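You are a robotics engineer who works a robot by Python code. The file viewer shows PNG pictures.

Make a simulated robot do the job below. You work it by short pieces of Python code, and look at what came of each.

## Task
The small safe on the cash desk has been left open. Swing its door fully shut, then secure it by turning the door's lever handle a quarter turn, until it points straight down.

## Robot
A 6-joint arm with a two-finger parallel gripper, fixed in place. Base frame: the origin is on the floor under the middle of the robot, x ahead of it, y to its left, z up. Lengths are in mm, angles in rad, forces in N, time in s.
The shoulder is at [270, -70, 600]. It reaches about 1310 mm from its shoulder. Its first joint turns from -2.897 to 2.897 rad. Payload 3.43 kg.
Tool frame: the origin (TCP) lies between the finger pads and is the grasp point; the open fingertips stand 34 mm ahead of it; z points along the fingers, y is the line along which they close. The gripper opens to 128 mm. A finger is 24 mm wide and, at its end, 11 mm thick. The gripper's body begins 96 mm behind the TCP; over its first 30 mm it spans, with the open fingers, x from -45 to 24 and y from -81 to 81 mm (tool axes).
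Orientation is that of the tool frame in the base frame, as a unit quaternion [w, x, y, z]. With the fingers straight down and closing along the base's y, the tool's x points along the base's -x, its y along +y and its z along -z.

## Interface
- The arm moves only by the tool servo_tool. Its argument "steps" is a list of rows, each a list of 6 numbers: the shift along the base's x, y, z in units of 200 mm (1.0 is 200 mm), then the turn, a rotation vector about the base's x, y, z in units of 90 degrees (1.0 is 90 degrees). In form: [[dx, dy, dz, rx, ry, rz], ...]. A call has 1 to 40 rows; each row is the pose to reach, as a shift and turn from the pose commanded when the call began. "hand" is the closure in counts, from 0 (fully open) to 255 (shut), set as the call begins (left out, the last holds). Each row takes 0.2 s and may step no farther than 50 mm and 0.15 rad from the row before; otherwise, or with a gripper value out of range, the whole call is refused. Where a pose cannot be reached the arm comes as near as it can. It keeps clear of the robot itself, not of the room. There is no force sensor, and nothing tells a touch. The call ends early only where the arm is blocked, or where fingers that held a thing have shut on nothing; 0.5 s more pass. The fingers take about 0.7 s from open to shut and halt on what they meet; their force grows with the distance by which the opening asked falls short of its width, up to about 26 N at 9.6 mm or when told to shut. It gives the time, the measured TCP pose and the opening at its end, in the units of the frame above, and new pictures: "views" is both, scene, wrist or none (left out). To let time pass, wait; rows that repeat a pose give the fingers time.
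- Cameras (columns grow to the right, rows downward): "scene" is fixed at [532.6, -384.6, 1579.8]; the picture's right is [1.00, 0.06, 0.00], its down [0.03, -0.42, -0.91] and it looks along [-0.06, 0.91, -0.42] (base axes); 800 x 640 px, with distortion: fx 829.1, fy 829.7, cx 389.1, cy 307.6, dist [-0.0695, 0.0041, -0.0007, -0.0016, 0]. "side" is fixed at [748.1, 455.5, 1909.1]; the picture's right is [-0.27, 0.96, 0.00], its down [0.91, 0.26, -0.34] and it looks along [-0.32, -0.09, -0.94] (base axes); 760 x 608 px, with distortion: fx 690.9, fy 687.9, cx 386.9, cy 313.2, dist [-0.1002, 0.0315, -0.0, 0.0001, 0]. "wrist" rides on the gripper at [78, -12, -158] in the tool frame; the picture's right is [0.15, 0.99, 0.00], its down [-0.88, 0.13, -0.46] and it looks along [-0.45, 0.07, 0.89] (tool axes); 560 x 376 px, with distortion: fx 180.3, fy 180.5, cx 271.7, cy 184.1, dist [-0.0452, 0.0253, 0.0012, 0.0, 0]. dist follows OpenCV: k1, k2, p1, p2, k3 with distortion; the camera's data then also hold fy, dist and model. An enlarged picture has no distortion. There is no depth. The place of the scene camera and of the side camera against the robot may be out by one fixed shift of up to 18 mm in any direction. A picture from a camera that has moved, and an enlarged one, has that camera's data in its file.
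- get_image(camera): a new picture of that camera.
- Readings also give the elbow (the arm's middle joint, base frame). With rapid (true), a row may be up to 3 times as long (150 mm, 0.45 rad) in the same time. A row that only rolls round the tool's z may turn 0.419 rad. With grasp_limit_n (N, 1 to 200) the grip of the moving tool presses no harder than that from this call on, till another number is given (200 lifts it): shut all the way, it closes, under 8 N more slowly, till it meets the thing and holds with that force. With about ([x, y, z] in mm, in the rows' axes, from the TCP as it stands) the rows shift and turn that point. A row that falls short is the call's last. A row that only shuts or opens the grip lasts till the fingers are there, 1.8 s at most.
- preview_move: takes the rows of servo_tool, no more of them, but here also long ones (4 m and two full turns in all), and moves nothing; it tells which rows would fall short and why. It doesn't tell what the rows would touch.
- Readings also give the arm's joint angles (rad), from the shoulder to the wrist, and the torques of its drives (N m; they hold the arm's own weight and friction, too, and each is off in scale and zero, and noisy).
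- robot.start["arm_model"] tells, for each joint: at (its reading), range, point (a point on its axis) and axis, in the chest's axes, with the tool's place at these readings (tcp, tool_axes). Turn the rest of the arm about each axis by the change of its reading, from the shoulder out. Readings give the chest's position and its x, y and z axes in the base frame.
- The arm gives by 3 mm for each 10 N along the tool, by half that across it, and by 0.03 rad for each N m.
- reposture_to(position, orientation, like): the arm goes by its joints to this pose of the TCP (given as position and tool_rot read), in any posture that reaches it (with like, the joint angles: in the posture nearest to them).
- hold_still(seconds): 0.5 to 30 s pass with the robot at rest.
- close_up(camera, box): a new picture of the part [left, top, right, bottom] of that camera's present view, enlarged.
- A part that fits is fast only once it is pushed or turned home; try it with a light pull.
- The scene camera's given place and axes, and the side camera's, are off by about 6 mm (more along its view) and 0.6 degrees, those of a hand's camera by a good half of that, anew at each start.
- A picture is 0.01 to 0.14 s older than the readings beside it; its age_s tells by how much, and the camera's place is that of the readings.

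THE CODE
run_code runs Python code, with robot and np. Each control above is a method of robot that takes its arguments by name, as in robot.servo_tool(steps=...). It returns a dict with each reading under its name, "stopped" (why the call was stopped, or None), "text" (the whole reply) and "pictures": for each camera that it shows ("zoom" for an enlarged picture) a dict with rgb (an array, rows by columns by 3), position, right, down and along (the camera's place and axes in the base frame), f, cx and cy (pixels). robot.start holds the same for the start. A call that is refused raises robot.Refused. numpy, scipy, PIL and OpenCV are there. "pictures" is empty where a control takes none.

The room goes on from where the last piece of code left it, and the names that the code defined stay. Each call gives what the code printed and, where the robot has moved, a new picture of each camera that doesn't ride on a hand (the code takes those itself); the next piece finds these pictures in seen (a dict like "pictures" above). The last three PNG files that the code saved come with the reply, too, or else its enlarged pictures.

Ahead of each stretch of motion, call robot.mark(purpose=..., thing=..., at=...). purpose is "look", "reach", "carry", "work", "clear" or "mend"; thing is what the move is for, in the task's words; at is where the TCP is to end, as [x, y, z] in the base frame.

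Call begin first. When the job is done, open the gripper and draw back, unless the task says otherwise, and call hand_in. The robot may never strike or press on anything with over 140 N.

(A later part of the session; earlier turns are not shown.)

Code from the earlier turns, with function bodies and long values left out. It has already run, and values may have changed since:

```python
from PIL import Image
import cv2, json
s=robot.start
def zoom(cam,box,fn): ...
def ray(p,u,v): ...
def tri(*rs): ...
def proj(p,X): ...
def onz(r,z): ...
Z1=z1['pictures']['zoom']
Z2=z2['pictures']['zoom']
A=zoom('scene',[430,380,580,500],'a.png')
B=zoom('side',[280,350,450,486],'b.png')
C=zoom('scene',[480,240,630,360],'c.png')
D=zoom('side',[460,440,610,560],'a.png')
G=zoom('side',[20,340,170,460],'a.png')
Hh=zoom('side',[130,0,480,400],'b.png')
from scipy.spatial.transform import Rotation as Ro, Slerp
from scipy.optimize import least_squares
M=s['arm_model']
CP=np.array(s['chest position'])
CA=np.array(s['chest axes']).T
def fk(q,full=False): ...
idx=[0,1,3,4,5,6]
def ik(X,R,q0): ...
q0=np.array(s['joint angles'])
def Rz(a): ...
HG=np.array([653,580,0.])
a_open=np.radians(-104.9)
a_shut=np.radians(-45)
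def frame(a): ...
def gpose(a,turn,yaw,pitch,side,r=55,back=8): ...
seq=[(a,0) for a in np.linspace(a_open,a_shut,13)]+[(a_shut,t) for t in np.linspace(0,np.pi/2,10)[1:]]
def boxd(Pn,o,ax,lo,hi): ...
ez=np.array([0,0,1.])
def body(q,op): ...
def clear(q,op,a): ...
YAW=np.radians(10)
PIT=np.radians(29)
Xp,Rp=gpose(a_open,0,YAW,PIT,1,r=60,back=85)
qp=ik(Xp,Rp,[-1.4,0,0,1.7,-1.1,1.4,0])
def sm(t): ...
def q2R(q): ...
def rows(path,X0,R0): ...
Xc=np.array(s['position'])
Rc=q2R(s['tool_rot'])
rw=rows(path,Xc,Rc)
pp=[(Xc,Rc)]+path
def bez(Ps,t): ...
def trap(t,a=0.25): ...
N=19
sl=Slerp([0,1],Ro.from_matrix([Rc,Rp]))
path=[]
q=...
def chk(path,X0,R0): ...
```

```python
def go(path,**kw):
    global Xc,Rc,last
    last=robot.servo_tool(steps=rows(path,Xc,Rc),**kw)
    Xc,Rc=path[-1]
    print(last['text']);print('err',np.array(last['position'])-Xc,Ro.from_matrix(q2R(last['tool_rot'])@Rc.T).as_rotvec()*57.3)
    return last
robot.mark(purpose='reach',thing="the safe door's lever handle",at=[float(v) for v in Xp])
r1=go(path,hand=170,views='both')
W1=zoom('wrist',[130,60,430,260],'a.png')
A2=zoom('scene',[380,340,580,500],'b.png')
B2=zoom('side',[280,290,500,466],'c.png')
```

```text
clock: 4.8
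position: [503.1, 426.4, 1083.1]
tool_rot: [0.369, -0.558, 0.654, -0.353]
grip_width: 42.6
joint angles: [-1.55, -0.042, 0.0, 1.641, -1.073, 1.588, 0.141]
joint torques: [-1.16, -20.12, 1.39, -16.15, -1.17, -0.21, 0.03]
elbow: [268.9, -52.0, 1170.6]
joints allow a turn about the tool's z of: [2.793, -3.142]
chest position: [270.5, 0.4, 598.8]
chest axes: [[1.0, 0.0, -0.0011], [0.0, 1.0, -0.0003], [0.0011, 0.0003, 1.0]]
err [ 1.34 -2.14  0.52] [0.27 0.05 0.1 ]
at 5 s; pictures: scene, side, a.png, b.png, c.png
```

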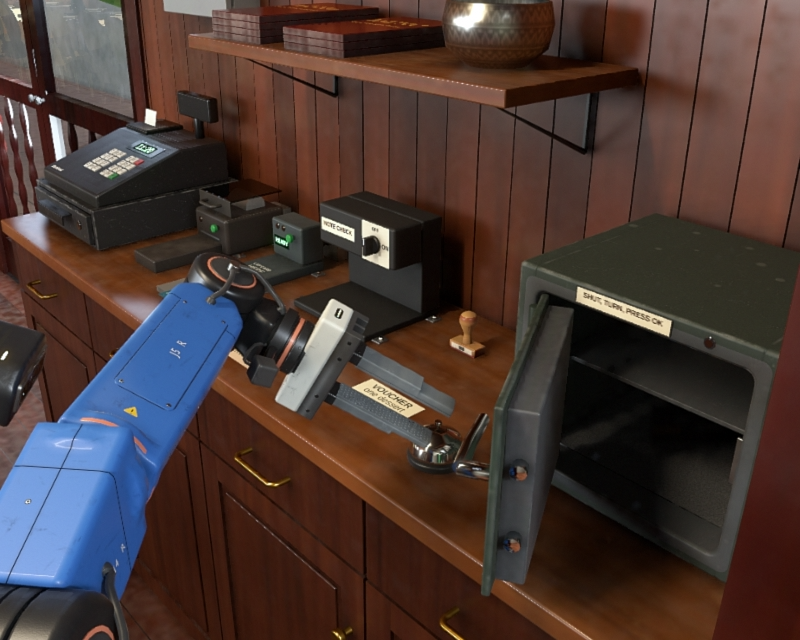

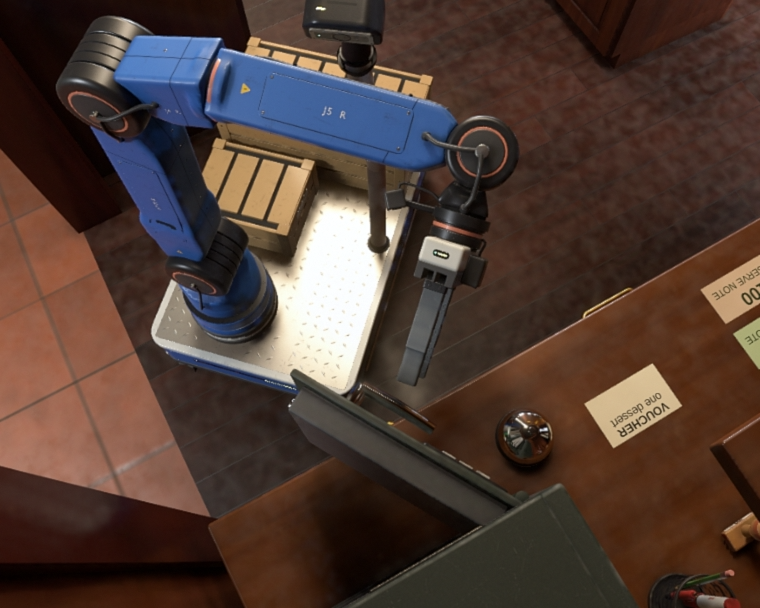

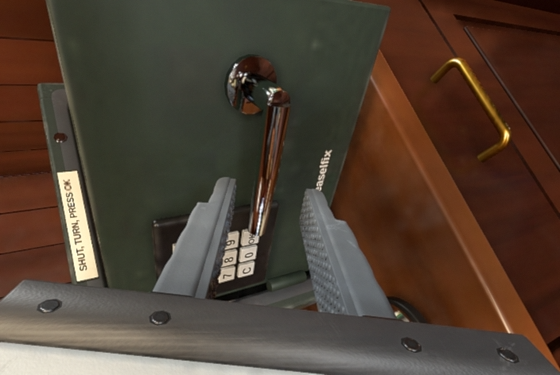

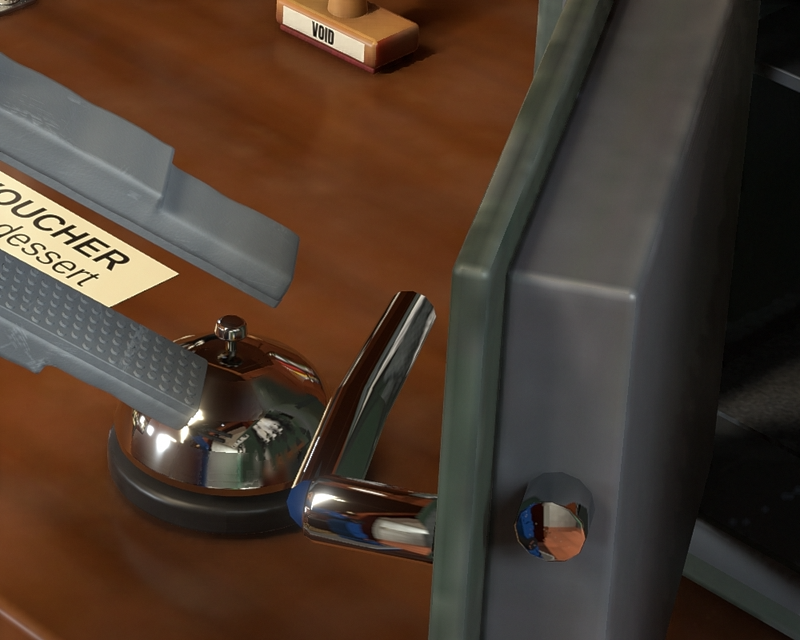

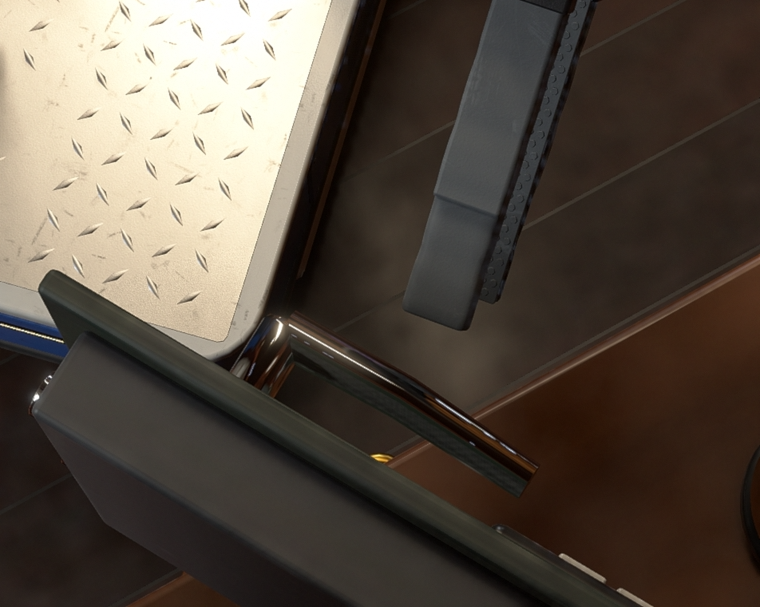

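```python
Xm=np.array(r1['position']);Rm=q2R(r1['tool_rot'])
print('door corner now',tri(ray(A2,633,295),ray(B2,36,412)),tri(ray(A2,471,267),ray(B2,48,279)))
print('old pix in new',proj(A2,sum(a*b for a,b in zip(ray(A,578,181),(1,800)))),proj(B2,sum(a*b for a,b in zip(ray(B,47,262),(1,800)))))
A3=zoom('scene',[390,380,524,487],'a.png');B3=zoom('side',[340,340,467,441],'b.png');W2=zoom('wrist',[215,75,395,196],'c.png')
for nm,p,fn in(('A',A3,'a.png'),('B',B3,'b.png'),('W',W2,'c.png')):
    k=2 if nm=='W' else 1
    im=cv2.resize(p['rgb'].copy(),None,fx=k,fy=k,interpolation=cv2.INTER_CUBIC)
    for y in(-32.3,-21.3,21.3,32.3):
        for x in(-12,12):
            uv=proj(p,Xm+Rm@[x,y,34]);print(nm,x,y,(uv*k).round())
            cv2.circle(im,tuple(int(round(v*k)) for v in uv),2,(255,0,0),-1)
    Image.fromarray(im).save(fn)
```

```text
door corner now (array([ 631.66,  308.16, 1149.77]), [3.1, 3.1]) (array([ 591.  ,  300.23, 1161.27]), [3.4, 3.4])
old pix in new [632.87 294.83] [ 35.64 408.96]
A -12 -32.3 [351.  78.]
A 12 -32.3 [338. 152.]
A -12 -21.3 [323. 116.]
A 12 -21.3 [309. 191.]
A -12 21.3 [216. 261.]
A 12 21.3 [200. 337.]
A -12 32.3 [190. 297.]
A 12 32.3 [173. 374.]
B -12 -32.3 [439. 266.]
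B 12 -32.3 [329. 225.]
B -12 -21.3 [450. 255.]
B 12 -21.3 [342. 215.]
B -12 21.3 [492. 216.]
B 12 21.3 [389. 178.]
B -12 32.3 [502. 206.]
B 12 32.3 [400. 169.]
W -12 -32.3 [178. 607.]
W 12 -32.3 [188. 488.]
W -12 -21.3 [235. 615.]
W 12 -21.3 [248. 496.]
W -12 21.3 [451. 645.]
W 12 21.3 [476. 529.]
W -12 32.3 [506. 652.]
W 12 32.3 [534. 537.]
at 5 s; pictures: a.png, b.png, c.png
```

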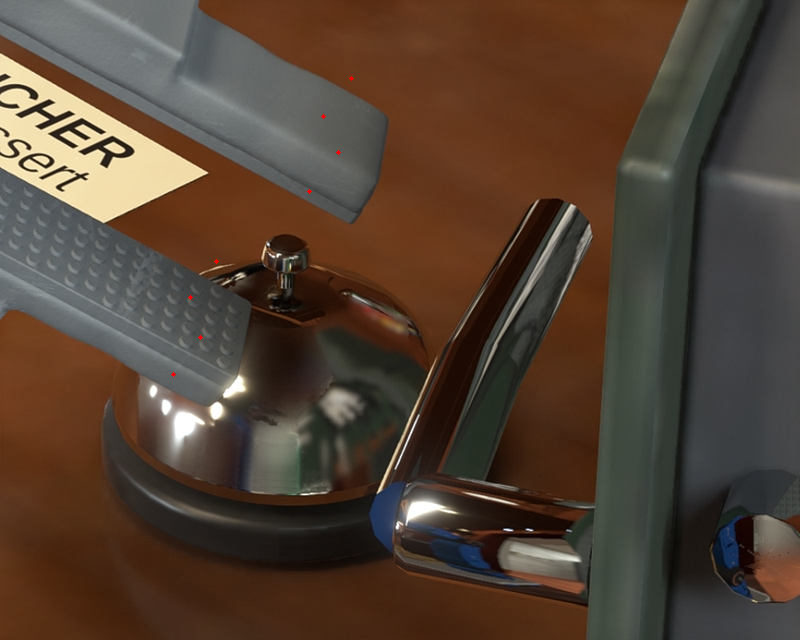

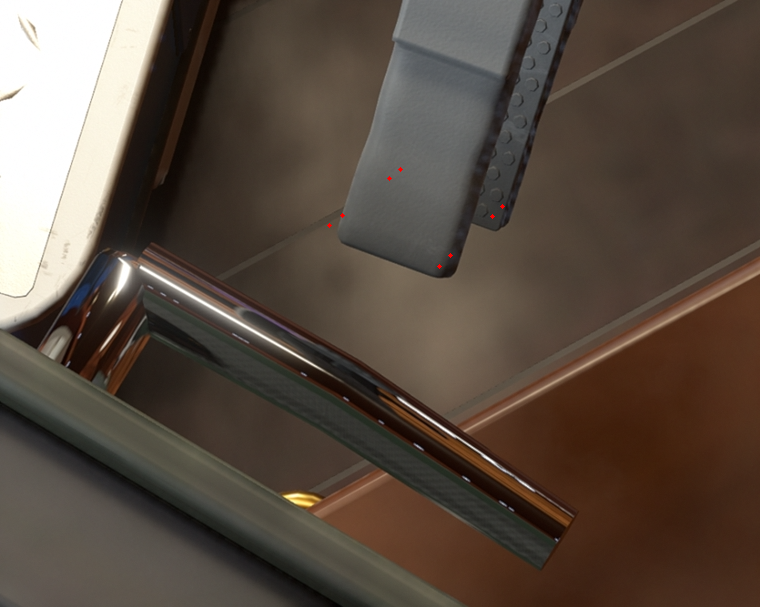

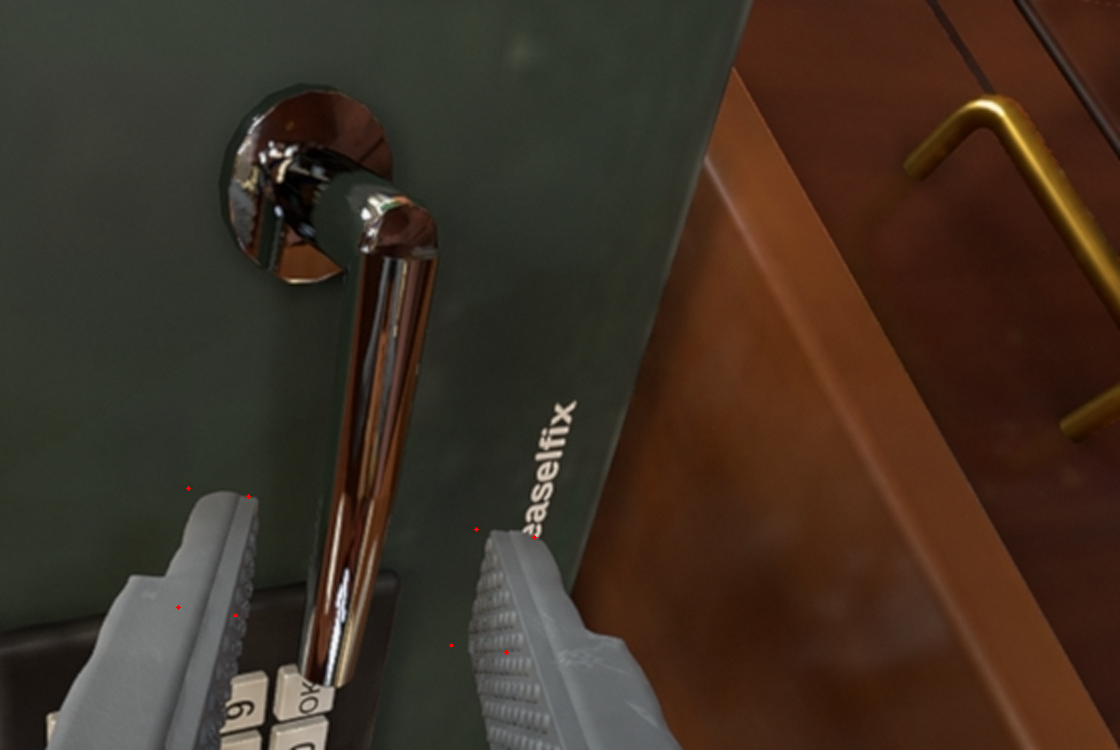

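```python
tip=Xm+Rm@[0,0,34]
def corr(p,duv):
    o,d=ray(p,*(proj(p,tip)+duv)); return tip-(o+d*((tip-o)@d))
cS=corr(A3,np.array([42,35]));cT=corr(B3,np.array([8,16]));cW=corr(W2,np.array([6,0.5]));print(cS,cT,cW)
def rs(p,u,v): o,d=ray(p,u,v);return o+cS,d
def rt(p,u,v): o,d=ray(p,u,v);return o+cT,d
def rwr(p,u,v): o,d=ray(p,u,v);return o+cW,d
Q={}
Q['plate']=tri(rs(A,362,146),rt(B,64,94))
Q['boxin']=tri(rs(A,578,181),rt(B,47,262))
Q['tip']=tri(rs(A3,562,226),rt(B3,560,541))
Q['tip3']=tri(rs(A3,562,226),rt(B3,560,541),rwr(W2,327/2,676/2))
Q['elbow']=tri(rs(A3,420,522),rt(B3,128,286))
Q['elbow3']=tri(rs(A3,420,522),rt(B3,128,286),rwr(W2,393/2,250/2))
Q['hinge']=tri(rs(C,286,350),rt(D,312,282))
Q['corner']=tri(rs(C,232,122),rt(Z2,665,323))
for k,v in Q.items(): print(k,v)
zt=Q['plate'][0][2]
e=[onz(rt(Z2,*q),zt) for q in [(82,65),(580,360)]];print(e,np.degrees(np.arctan2(*(e[0]-e[1])[1::-1])))
e=[onz(rs(A,362,146),zt),onz(rs(C,346,291),zt)];print(e,np.degrees(np.arctan2(*(e[0]-e[1])[1::-1])))
d,n=frame(a_open)
print('rose',tri(rwr(W2,312/2,187/2),(Q['elbow3'][0],n)))
H2=Q['hinge'][0]
for k,v in Q.items(): print(k,(v[0]-H2)@d,(v[0]-H2)@n)
zs=Q['corner'][0][2]
e=[onz(rt(Z2,*q),zs) for q in [(622,345),(190,604)]];print(e,np.degrees(np.arctan2(*(e[1]-e[0])[1::-1])))
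e=[onz(rs(Z1,*q),zs) for q in [(356,95),(742,233)]];print(e,np.degrees(np.arctan2(*(e[1]-e[0])[1::-1])))
print('lever mid',onz(rt(B3,350,400),Q['elbow3'][0][2]))
```

```text
[-8.22  3.55  5.38] [-2.68 -2.52  0.76] [ 1.16 -0.11  1.97]
plate (array([ 585.81,  299.64, 1167.78]), [0.1, 0.1])
boxin (array([ 625.98,  307.11, 1157.31]), [0.1, 0.1])
tip (array([ 585.13,  468.41, 1049.32]), [0.0, 0.0])
tip3 (array([ 584.77,  469.48, 1048.2 ]), [0.6, 1.1, 1.1])
elbow (array([ 556.2 ,  365.9 , 1049.04]), [1.2, 1.2])
elbow3 (array([ 556.26,  367.17, 1048.81]), [1.2, 1.9, 1.6])
hinge (array([ 647.61,  577.23, 1148.87]), [0.7, 0.7])
corner (array([ 632.88,  604.22, 1196.57]), [0.3, 0.3])
[array([ 583.07,  300.98, 1167.78]), array([ 655.94,  574.76, 1167.78])] -104.90613736326502
[array([ 585.68,  299.71, 1167.78]), array([ 658.97,  570.43, 1167.78])] -105.14807274291789
rose (array([ 591.55,  357.93, 1048.88]), [0.2, 0.2])
plate 284.1433978228682 -11.65559883934413
boxin 266.59565093701576 -48.54984567695083
tip 121.22345340646369 32.39831304171945
tip3 120.28670507405008 33.02013456092656
elbow 227.72491816817916 33.9968320372738
elbow3 226.48226043887152 34.271186748235
hinge 0.0 0.0
corner -22.301532457262326 21.17562377949577
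[array([ 647.63,  587.19, 1196.57]), array([ 806.12,  428.37, 1196.57])] -45.06084865218915
[array([ 632.44,  605.13, 1196.57]), array([ 869.65,  369.8 , 1196.57])] -44.77216953791103
lever mid [ 568.22  418.04 1048.81]
at 5 s; pictures: none, as the robot has not moved
```

```python
HG=np.array([647.6,577.2,0]);a_open=np.radians(-105.0)
def gpose(a,turn,yaw=YAW,pitch=PIT,r=58,back=14):
    d,n=frame(a);piv=HG+227.2*d+35*n+[0,0,1048.8]
    z=-n;x=d;y=np.cross(z,x);R=np.c_[x,y,z]
    R=Ro.from_rotvec(-d*pitch).as_matrix()@Rz(yaw)@R
    X=piv-r*d-back*R[:,2]
    Tn=Ro.from_rotvec(n*turn).as_matrix()
    return piv+Tn@(X-piv),Tn@R
Xg,Rg=gpose(a_open,0);Xmid=gpose(a_open,0,back=60)[0]
path=[(bez([Xc,Xmid,Xg],t),Rg) for t in (0.2,0.5,0.75,0.92,1)]
robot.mark(purpose='reach',thing="the safe door's lever handle",at=[float(v) for v in Xg])
r2=go(path,views='wrist')
W3=zoom('wrist',[180,60,420,221],'a.png')
r3=go([(Xg,Rg)],hand=255)
A4=zoom('scene',[390,370,550,498],'b.png');W4=zoom('wrist',[180,60,420,221],'c.png')
```

```text
clock: 6.2
position: [556.2, 424.5, 1056.4]
tool_rot: [0.369, -0.559, 0.654, -0.353]
grip_width: 42.6
joint angles: [-1.443, -0.044, 0.0, 1.696, -1.079, 1.47, 0.14]
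joint torques: [-1.52, -20.21, 1.57, -16.4, -1.32, -0.19, 0.03]
elbow: [274.0, -49.2, 1176.4]
joints allow a turn about the tool's z of: [2.793, -3.142]
chest position: [270.5, 0.4, 598.8]
chest axes: [[1.0, 0.0, -0.0012], [0.0, 1.0, -0.0003], [0.0012, 0.0003, 1.0]]
err [-1.52  0.9   0.92] [0.22 0.09 0.27]
clock: 7.2
position: [556.2, 424.8, 1056.8]
tool_rot: [0.37, -0.557, 0.655, -0.352]
grip_width: 16.7
joint angles: [-1.443, -0.044, 0.0, 1.696, -1.077, 1.468, 0.141]
joint torques: [-1.46, -20.2, 1.62, -14.44, -0.51, 0.5, -0.01]
elbow: [274.0, -49.2, 1176.4]
joints allow a turn about the tool's z of: [2.793, -3.142]
chest position: [270.5, 0.5, 598.8]
chest axes: [[1.0, 0.0, -0.0012], [0.0, 1.0, -0.0004], [0.0012, 0.0004, 1.0]]
err [-1.52  1.2   1.32] [0.49 0.04 0.14]
at 7 s; pictures: scene, side, a.png, b.png, c.png
```

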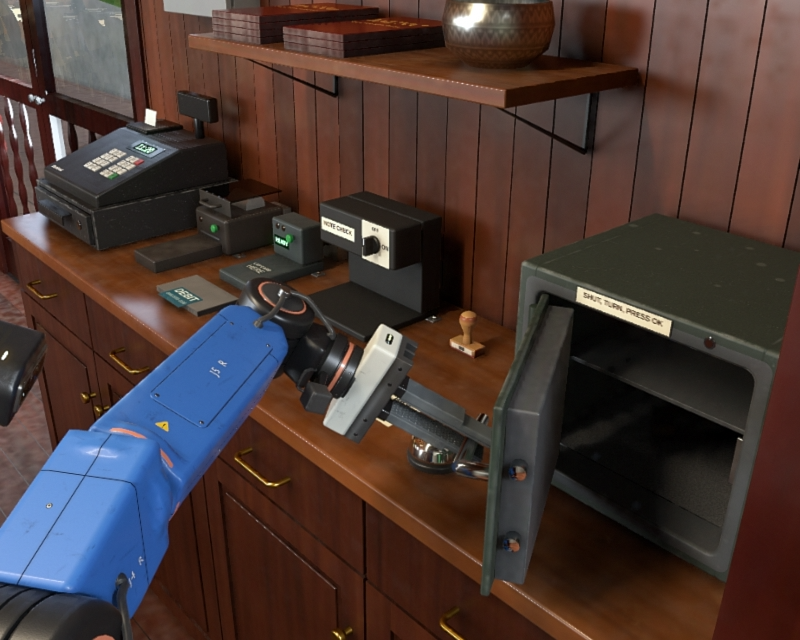

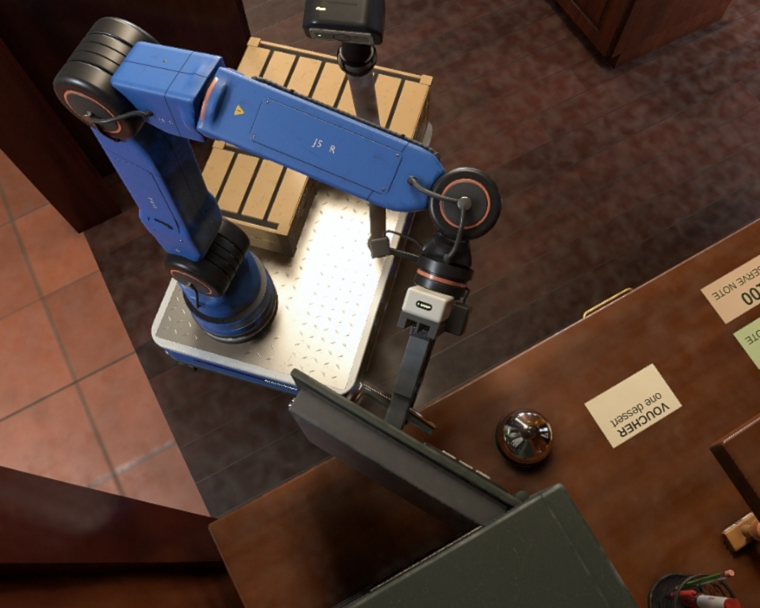

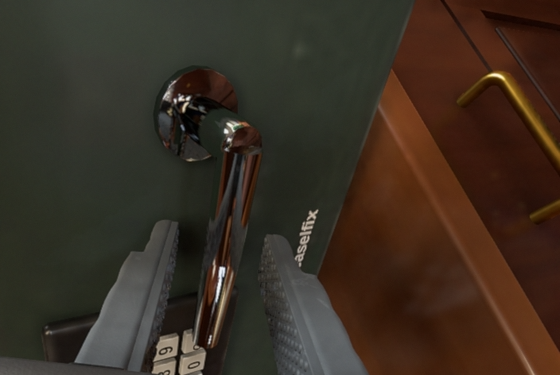

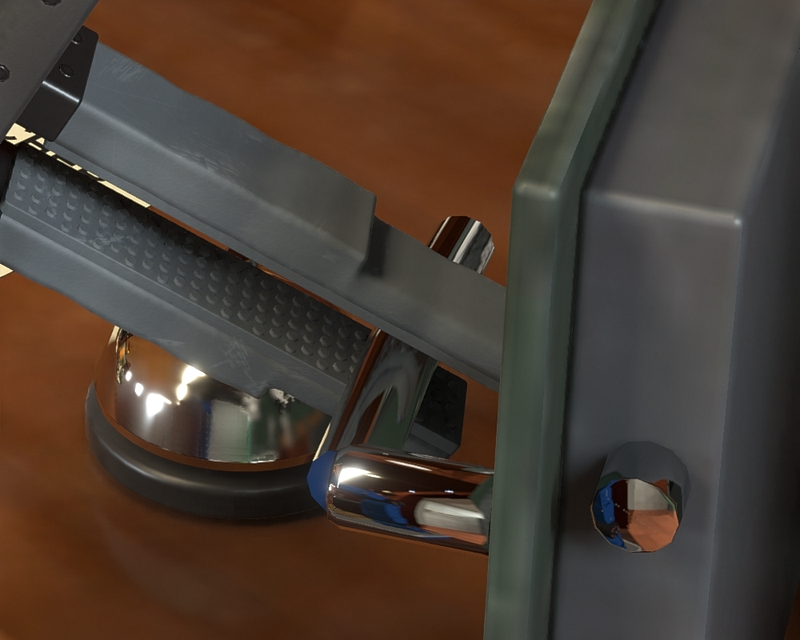

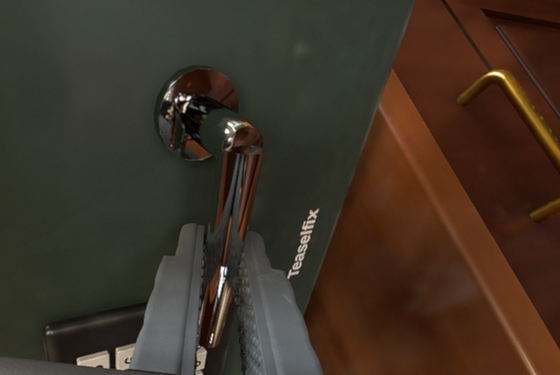

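```python
a_end=np.radians(-44.6);N=22
def prof(N,up,dn):
    v=np.minimum(1,np.minimum((np.arange(N)+0.6)/up,(N-np.arange(N)-0.2)/dn));return np.cumsum(v)/v.sum()
path=[gpose(a_open+(a_end-a_open)*t,0) for t in prof(N,3,7)]
pv=robot.preview_move(steps=rows(path,Xc,Rc))['text'];print(pv)
if 'every row is in reach' in pv:
    robot.mark(purpose='work',thing="the safe's door",at=[float(v) for v in path[-1][0]])
    r4=go(path,views='wrist')
    A5=zoom('scene',[490,250,800,600],'a.png');B5=zoom('side',[290,420,590,608],'b.png');W5=zoom('wrist',[100,0,460,242],'c.png')
```

```text
every row is in reach
clock: 11.8
position: [736.0, 423.0, 1056.6]
tool_rot: [-0.496, 0.811, -0.286, 0.119]
grip_width: 16.7
joint angles: [-0.73, -0.127, 0.0, 1.778, 0.513, 0.49, -2.059]
joint torques: [0.48, -17.94, 1.64, -22.27, 0.11, -3.18, -0.33]
elbow: [248.1, -89.3, 1176.1]
joints allow a turn about the tool's z of: [5.061, -0.873]
chest position: [270.5, 0.2, 598.7]
chest axes: [[1.0, 0.0001, -0.0013], [-0.0001, 1.0, 0.0], [0.0013, 0.0, 1.0]]
err [-0.76 -0.18  1.12] [0.1  0.39 0.08]
at 12 s; pictures: scene, side, a.png, b.png, c.png
```

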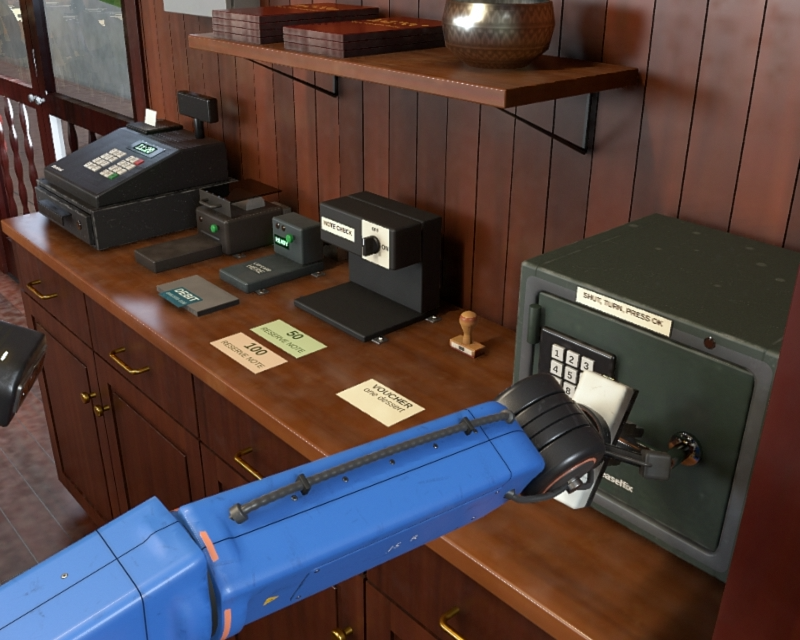

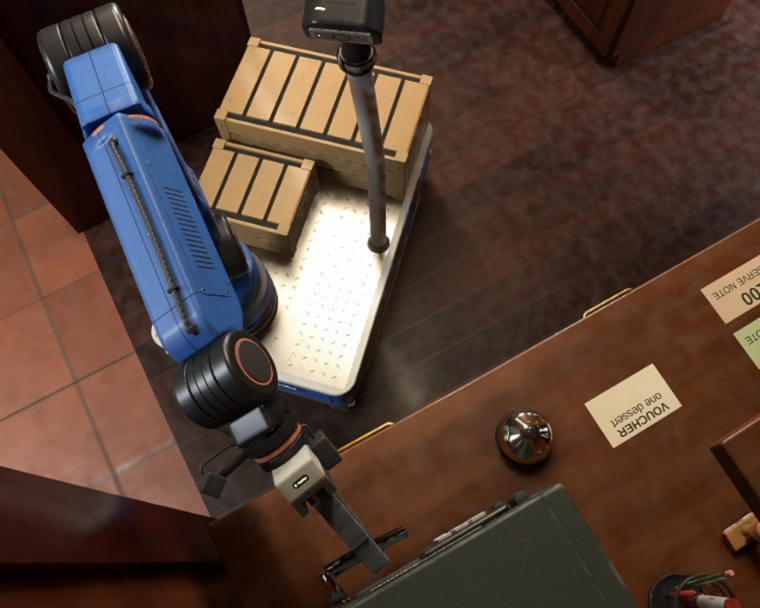

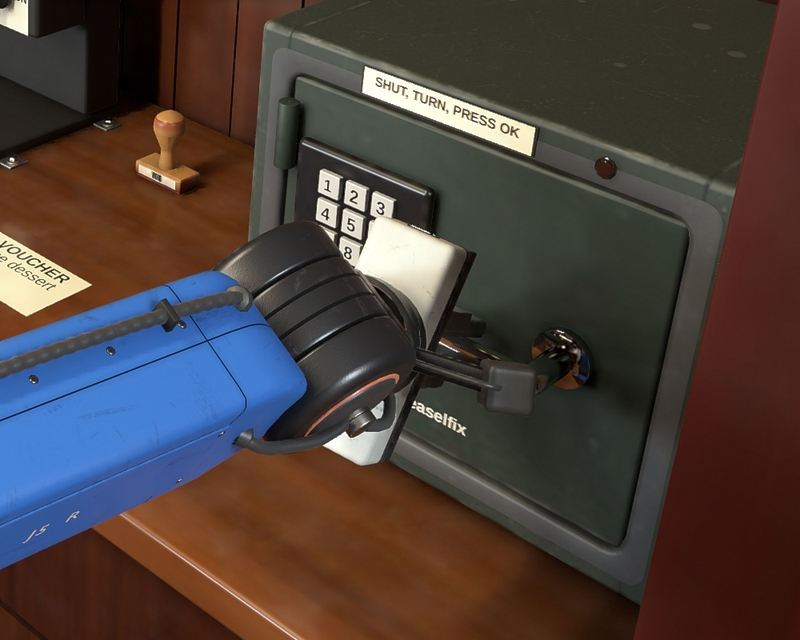

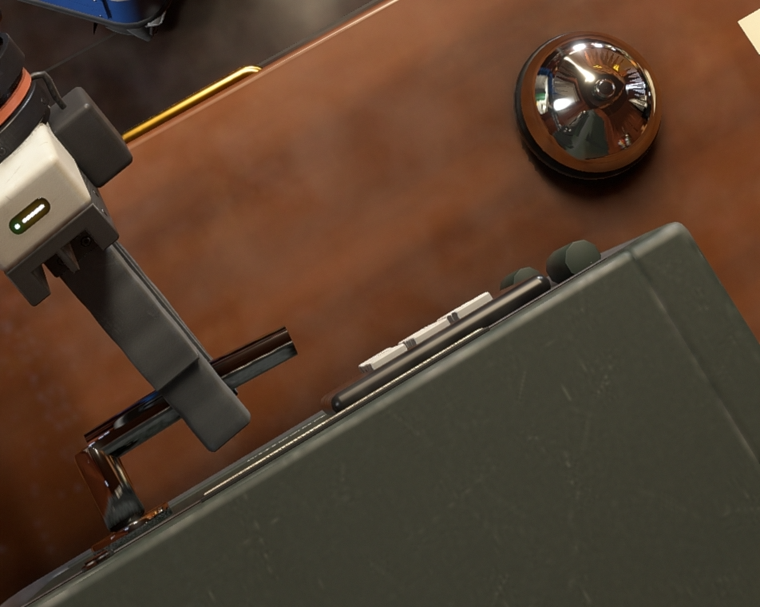

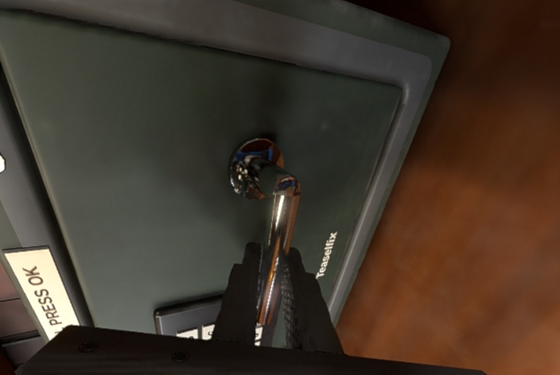

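```python
A6=zoom('scene',[670,320,800,424],'a.png');W6=zoom('wrist',[180,60,420,221],'c.png');A7=zoom('scene',[510,260,640,364],'b.png')
Image.fromarray(np.vstack([W4['rgb'],W6['rgb']])).save('c.png')
for a in(-46,-45,-44):
    d,n=frame(np.radians(a));print(a,proj(A6,HG+284.1*d-11.7*n+[0,0,1167.8]-cS),proj(A6,HG+284.1*d-8*n+[0,0,1167.8]-cS))
for nm,q in(('elbow',(96,452)),('tip',(292,341))):
    X=onz(rt(B5,*q),1049);v=X-HG;v0=Q[nm+'3'][0]-HG
    print(nm,X,np.degrees(np.arctan2(v[1],v[0])-np.arctan2(v0[1],v0[0])),np.hypot(*v[:2]),np.hypot(*v0[:2]))
```

```text
-46 [499.18 326.63] [488.51 333.44]
-45 [512.02 317.04] [501.78 323.93]
-44 [524.28 307.34] [514.47 314.32]
elbow [ 785.82  391.89 1049.  ] 60.22277358379134 231.1825314550236 229.0314037240644
tip [ 712.66  467.46 1049.  ] 60.912377293236304 127.57255549007219 124.70776638071601
at 12 s; pictures: a.png, b.png, c.png
```

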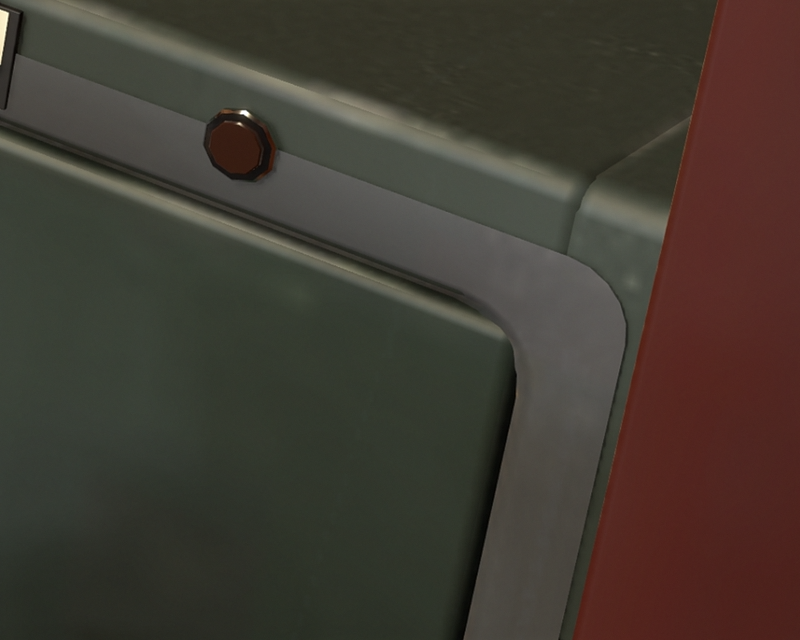

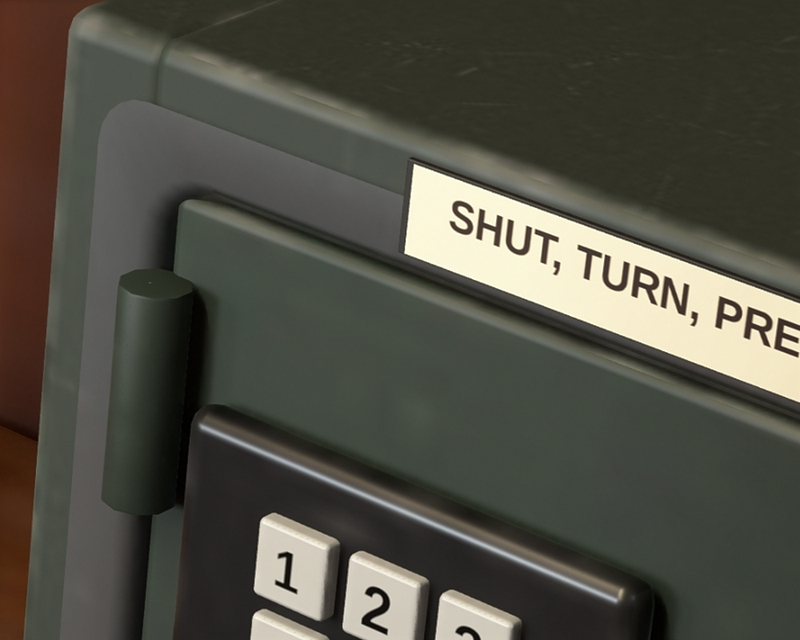

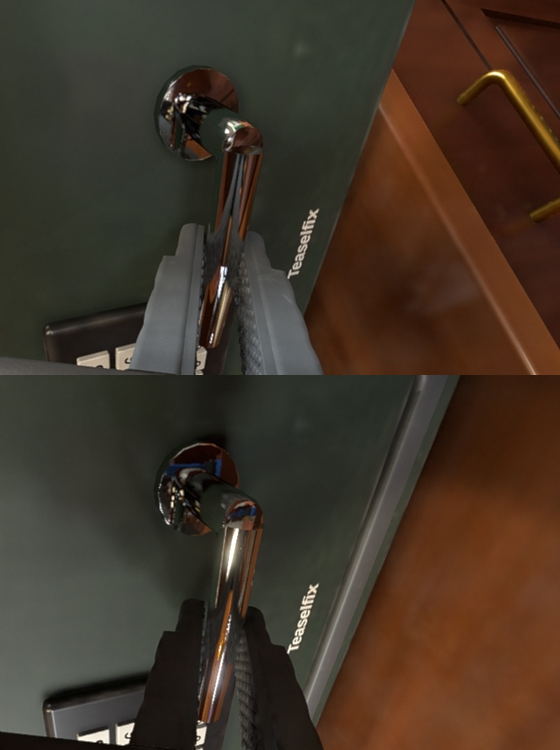

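```python
a_end=np.radians(-44.9);dS,nS=frame(a_end)
def tp(deg):
    X,R=gpose(a_end,np.radians(deg));return X-2.2*nS,R
robot.mark(purpose='work',thing="the safe door's lever handle",at=[float(v) for v in tp(91)[0]])
print(robot.preview_move(steps=rows([tp(x) for x in np.linspace(4,91,14)],Xc,Rc))['text'])
r5=go([tp(x) for x in (3,7.5,12)])
if r5['stopped'] is None and np.linalg.norm(np.array(r5['position'])-Xc)<5 and r5['grip_width']<19:
    r6=go([tp(12+79*t) for t in prof(14,2,4)],views='wrist')
A8=zoom('scene',[570,360,800,560],'a.png');B8=zoom('side',[270,470,440,606],'b.png');W8=zoom('wrist',[180,60,420,221],'c.png')
```

```text
every row is in reach
clock: 12.7
position: [735.9, 422.5, 1053.1]
tool_rot: [-0.465, 0.827, -0.248, 0.197]
grip_width: 18.9
joint angles: [-0.787, -0.131, 0.0, 1.787, 0.19, 0.433, -1.899]
joint torques: [3.01, -5.1, 1.29, -8.34, -1.65, 1.01, -0.73]
elbow: [246.7, -93.4, 1172.6]
joints allow a turn about the tool's z of: [4.887, -1.047]
chest position: [270.2, -0.0, 598.9]
chest axes: [[1.0, -0.0001, -0.0007], [0.0001, 1.0, 0.0004], [0.0007, -0.0004, 1.0]]
err [-1.48 -1.9   9.32] [ 1.7   0.7  -0.37]
at 13 s; pictures: scene, side, a.png, b.png, c.png
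```

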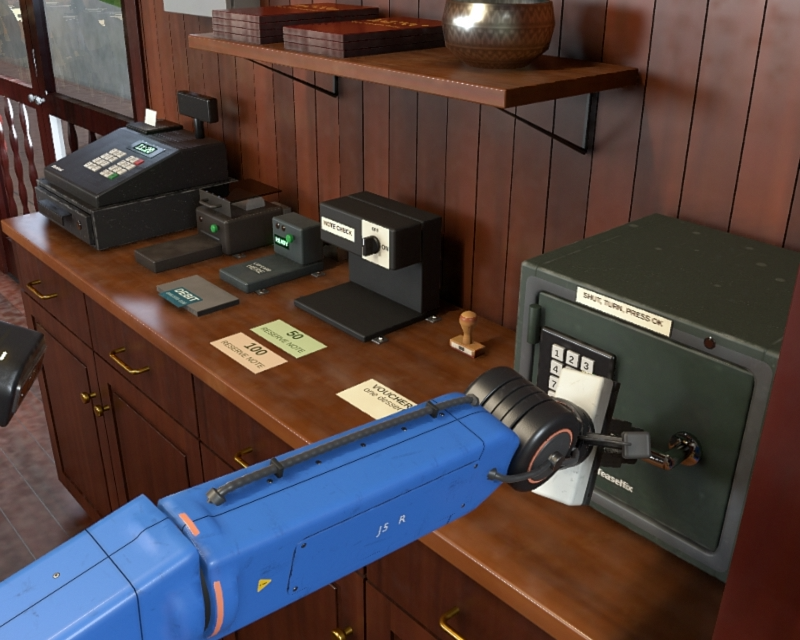

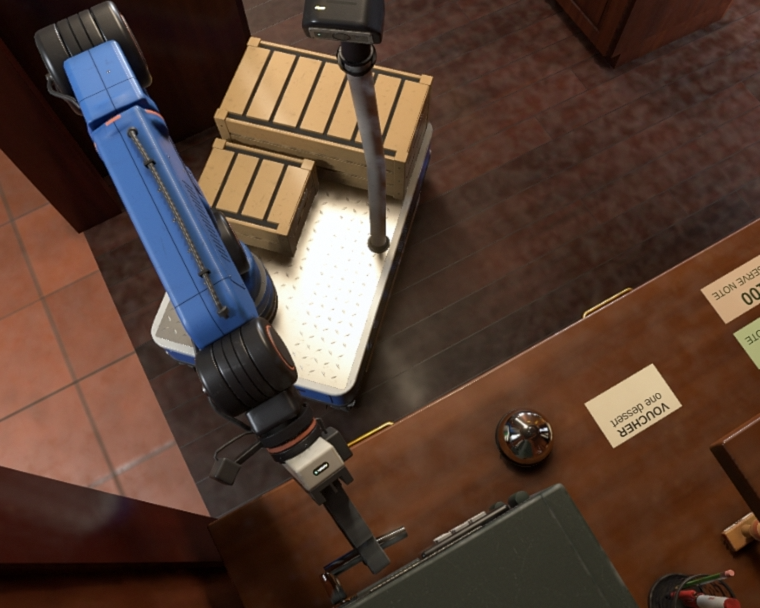

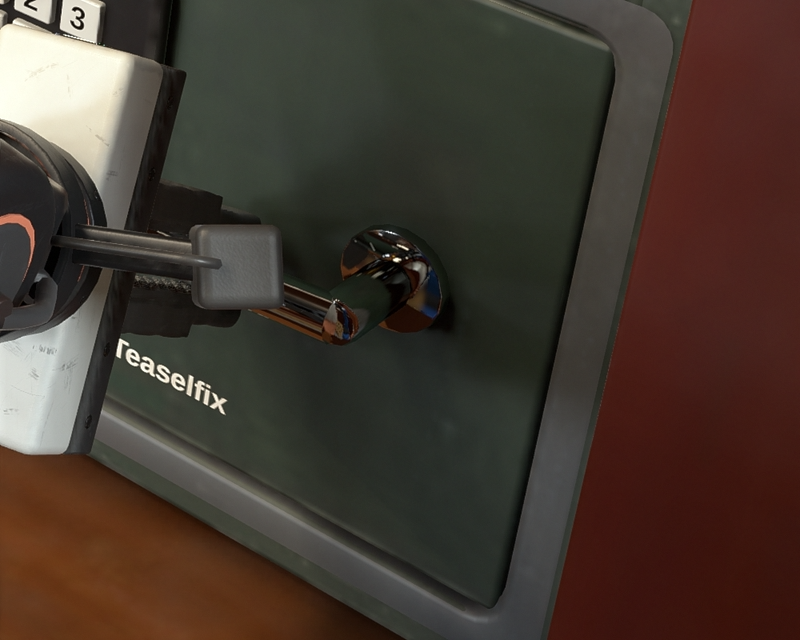

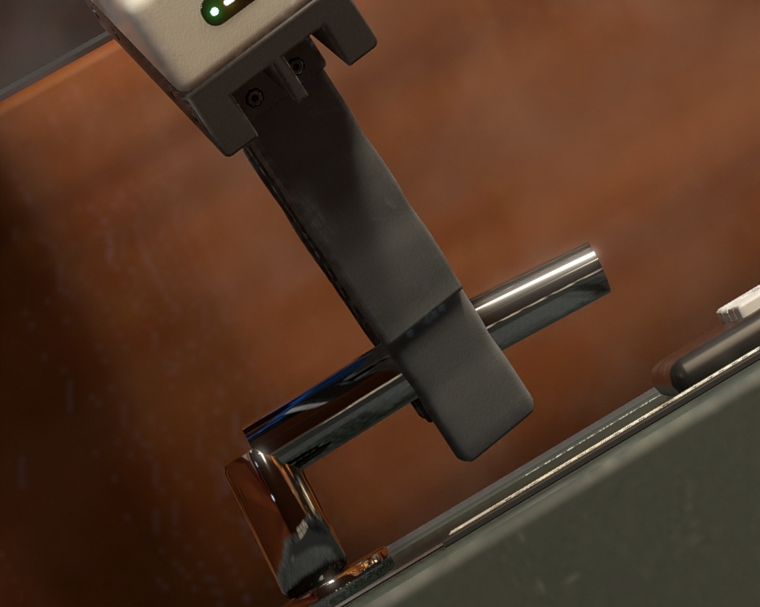

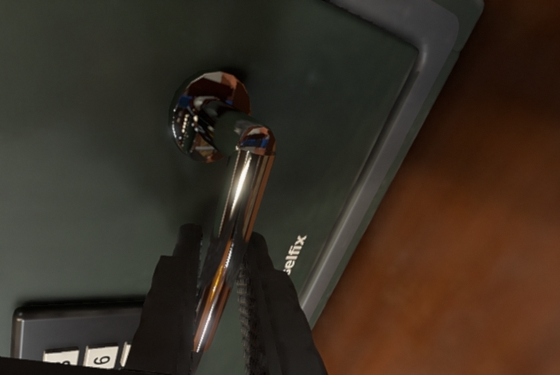

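```python
A9=zoom('scene',[670,320,800,424],'a.png');B9=zoom('side',[290,420,590,608],'b.png')
def shift(p,q,box):
    l,t,r,b=box;g=lambda z:cv2.cvtColor(z['rgb'],cv2.COLOR_RGB2GRAY)[t:b,l:r].astype(np.float32)
    return cv2.phaseCorrelate(g(p),g(q))
for x in (100,300,420):
    for p in (A6,A9):
        g=p['rgb'].astype(float).mean(2);y0=int(140+x*0.38)
        col=np.mean([g[y0-25+int(round(k*0.38)):y0+25+int(round(k*0.38)),x+k] for k in range(-12,13)],0)
        print(x,np.round(col[8:36]).astype(int))
print('keypad shift',shift(B5,B9,[330,270,560,410]),'tip',shift(B5,B9,[245,310,320,385]),'elbow',shift(B5,B9,[65,420,150,540]))
def jac(q):
    X,R=fk(q);J=[]
    for i in idx:
        qq=np.array(q,float);qq[i]+=1e-5;X2,R2=fk(qq);J.append(np.r_[(X2-X)/1e-2,Ro.from_matrix(R2@R.T).as_rotvec()/1e-5])
    return np.array(J)
for r in (r4,r5): 
    J=jac(r['joint angles']);print(r['joint torques']);print('per N in',J[:,:3]@-nS,'per N down',-J[:,2])
piv=HG+228.5*dS+33*nS+[0,0,1048.8]
for t in (0,3,6,9,12):
    X=piv-107*(np.cos(np.radians(t))*dS+np.sin(np.radians(t))*ez);print(t,proj(B9,X-cT),proj(W8,X-cW))
W9=zoom('wrist',[200,90,380,250],'c.png')
```

```text
100 [ 44  42  31  25  27  31  35  41  47  54  62  70  79  85  93 106 113 114 114 112 110 106 102  97  90  83  76  70]
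100 [ 45  42  31  25  27  31  35  41  47  54  62  70  78  85  93 106 113 114 114 112 110 107 102  97  91  84  76  70]
300 [ 56  52  38  33  38  43  50  58  67  75  83  93 102 111 118 105  95 100 101 101  99  97  94  90  85  78  72  66]
300 [ 56  52  38  34  38  43  50  58  67  75  84  93 102 111 118 105  95 100 102 101 100  98  95  91  86  80  73  67]
420 [ 48  47  38  26  26  28  32  36  42  48  54  61  69  77  84  90  94  98 101 102 102 100  98  95  91  86  80  74]
420 [ 47  47  38  26  26  28  31  36  42  47  54  61  70  77  84  90  94  98 101 101 101 100  98  95  91  85  79  74]
keypad shift ((0.0010207727603983585, 0.01641554234086584), 0.9865055135002843) tip ((1.0210315367754532, 3.296047929917684), 0.12346483764648437) elbow ((-0.24185031123570866, -0.13435802344572778), 0.6770644088144656)
[0.48, -17.94, 1.64, -22.27, 0.11, -3.18, -0.33]
per N in [ 0.02  0.46 -0.11  0.01 -0.13  0.  ] per N down [-0.    0.67  0.7  -0.06  0.18 -0.  ]
[3.01, -5.1, 1.29, -8.34, -1.65, 1.01, -0.73]
per N in [ 0.02  0.45 -0.12  0.   -0.12  0.  ] per N down [ 0.    0.68  0.71 -0.02  0.21 -0.  ]
0 [294.48 336.53] [183.01 347.91]
3 [293.9 337.1] [192.45 346.64]
6 [292.8  337.98] [201.77 344.99]
9 [291.2  339.14] [210.96 342.99]
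12 [289.12 340.59] [220.03 340.64]
at 13 s; pictures: a.png, b.png, c.png
```

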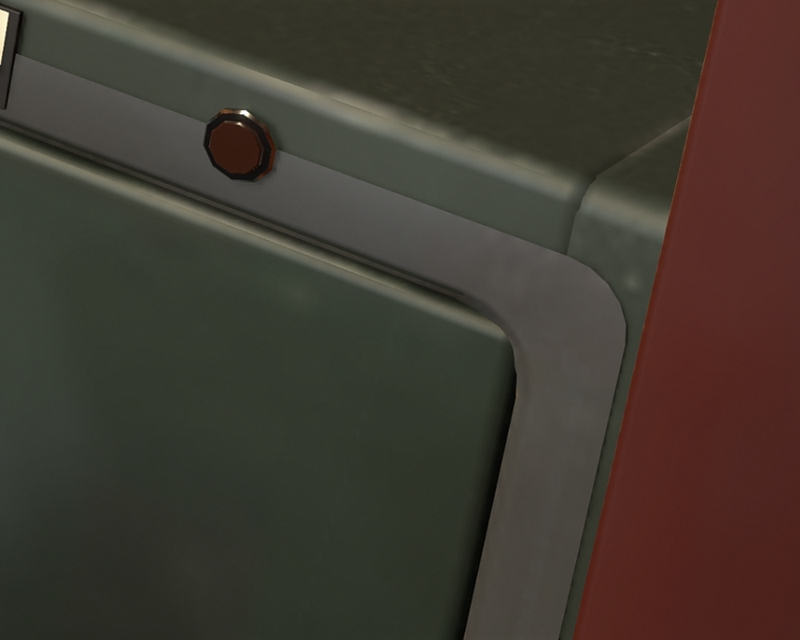

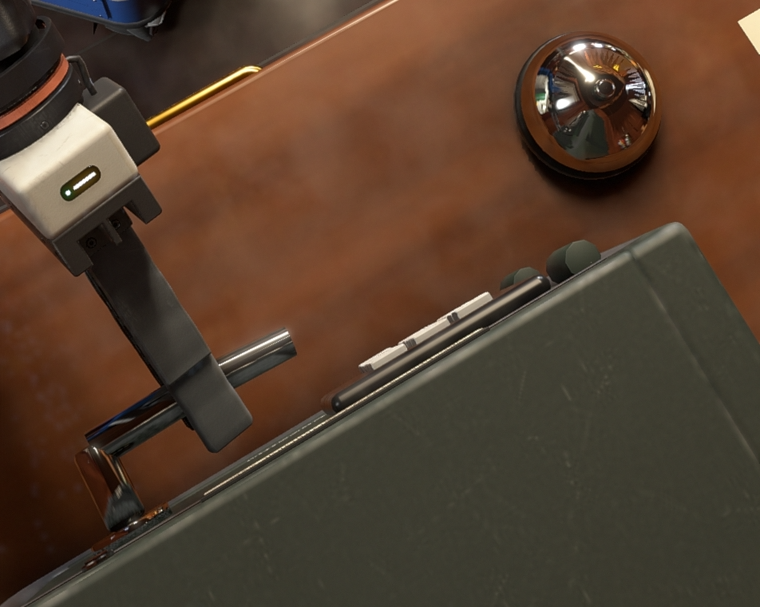

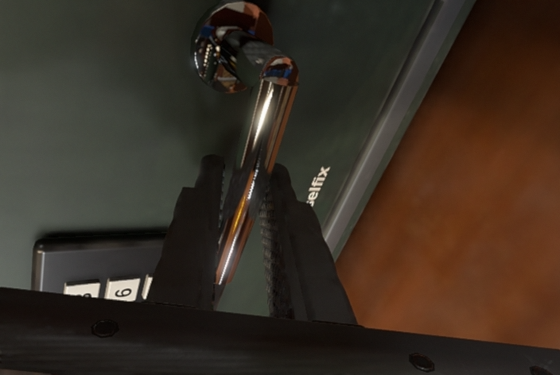

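```python
def load(r):
    q=r['joint angles'];J=jac(q);t=r['joint torques']
    g2=np.interp(q[1],[-0.246,-0.044],[-9.66,-20.2])-1.2
    Aa=np.c_[J[1:3,:3]@-nS,-J[1:3,2]];return np.linalg.solve(Aa,[t[1]-g2,t[3]+17.6])
def lev(r):
    X=np.array(r['position'])+q2R(r['tool_rot'])@[0,0,15]-piv;return np.degrees(np.arctan2(-X[2],-X@dS)),np.hypot(X[2],X@dS),X@nS
print(load(r4),load(r5),lev(r4),lev(r5))
r6=go([tp(x) for x in (15.5,19)])
print(load(r6),lev(r6))
W9=zoom('wrist',[200,90,380,250],'c.png')
```

```text
[ 6.36 -5.61] [ 5.1  13.94] (np.float64(-0.5825188743477405), np.float64(59.773508170727695), np.float64(0.9505742961434123)) (np.float64(3.015257362834552), np.float64(58.03122094366492), np.float64(1.232094113022569))
clock: 13.4
position: [735.5, 421.7, 1045.4]
tool_rot: [-0.44, 0.836, -0.216, 0.245]
grip_width: 18.6
joint angles: [-0.819, -0.131, 0.0, 1.799, -0.023, 0.417, -1.801]
joint torques: [3.49, -3.25, 1.64, -5.24, -1.34, 2.04, -0.59]
elbow: [249.2, -92.1, 1175.3]
joints allow a turn about the tool's z of: [4.712, -1.222]
chest position: [270.1, 0.1, 599.0]
chest axes: [[1.0, 0.0, -0.0005], [0.0, 1.0, 0.0003], [0.0005, -0.0003, 1.0]]
err [-2.61 -1.97  8.37] [ 1.72  0.3  -0.09]
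[ 3.13 18.01] (np.float64(10.756526347371596), np.float64(57.78620518138918), np.float64(2.048000377583454))
at 13 s; pictures: scene, side, c.png
```

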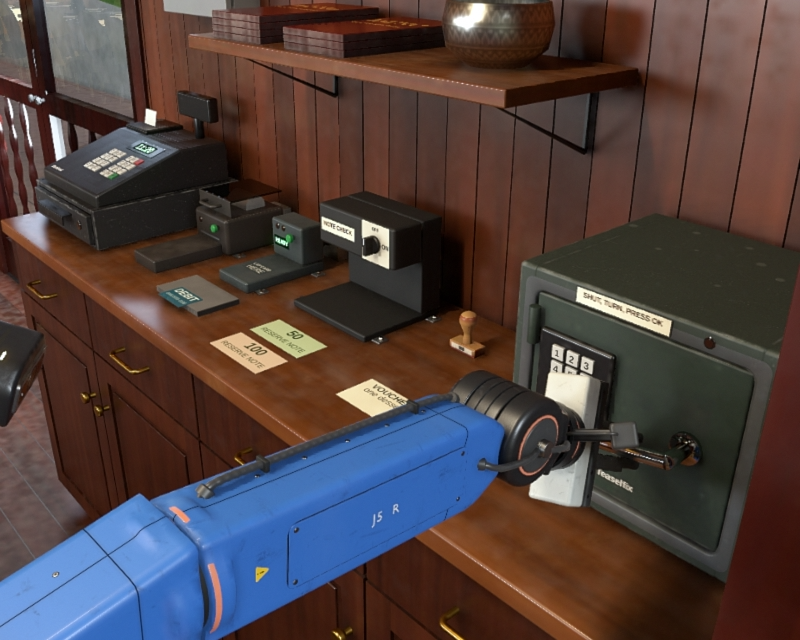

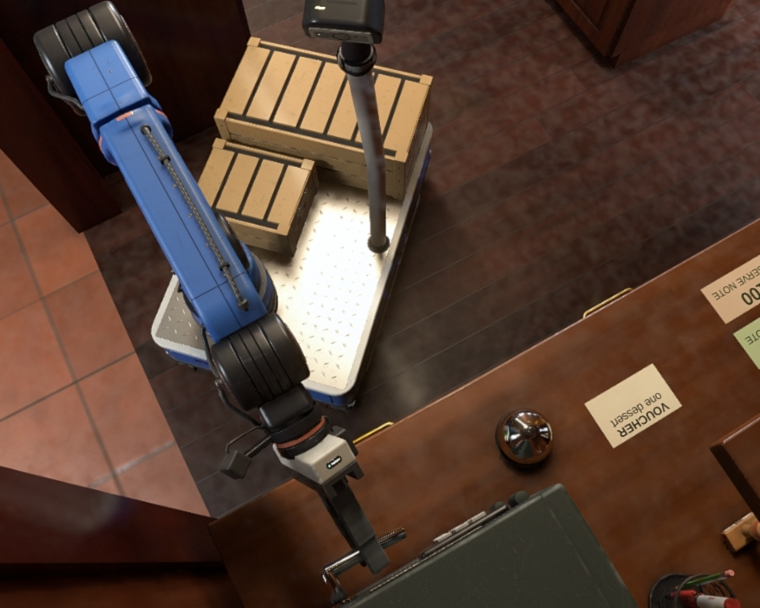

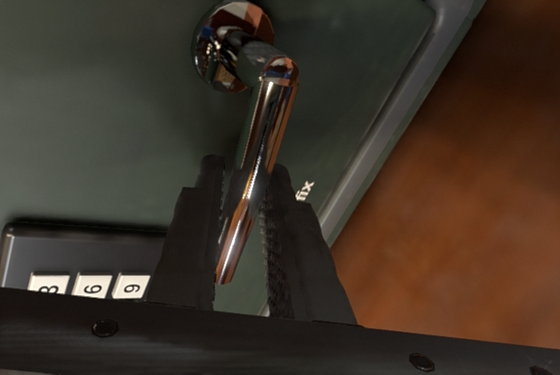

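```python
path=[tp(19+79*t) for t in prof(15,2,4)]
q=r6['joint angles']
for X,R in path: q=ik(X,R,q)
print(q,clear(q,18,a_shut))
robot.mark(purpose='work',thing="the safe door's lever handle",at=[float(v) for v in path[-1][0]])
r7=go(path,views='wrist');print(lev(r7))
A10=zoom('scene',[580,400,760,544],'a.png');B10=zoom('side',[270,470,440,606],'b.png');W10=zoom('wrist',[160,50,420,250],'c.png')
```

```text
[-0.97 -0.07  0.    2.05 -1.88  0.74 -1.19] {'door': 13, 'lever': 27, 'safe': 11, 'desk': 53, 'post': 142, 'bell': 139, 'mast': 148}
clock: 16.8
position: [771.0, 389.7, 995.3]
tool_rot: [-0.06, 0.733, 0.14, 0.662]
grip_width: 19.1
joint angles: [-0.983, -0.077, 0.0, 2.044, -1.855, 0.731, -1.197]
joint torques: [16.17, -17.0, 1.6, -12.84, 1.16, 5.11, -0.76]
elbow: [269.4, -68.9, 1176.8]
joints allow a turn about the tool's z of: [4.189, -1.745]
chest position: [270.7, 0.6, 599.3]
chest axes: [[1.0, 0.0002, -0.0004], [-0.0002, 1.0, -0.001], [0.0004, 0.001, 1.0]]
err [-6.66  5.44  2.46] [1.19 0.91 0.72]
(np.float64(88.45290217012422), np.float64(55.248003788003054), np.float64(-0.3091391597150555))
at 17 s; pictures: scene, side, a.png, b.png, c.png
```

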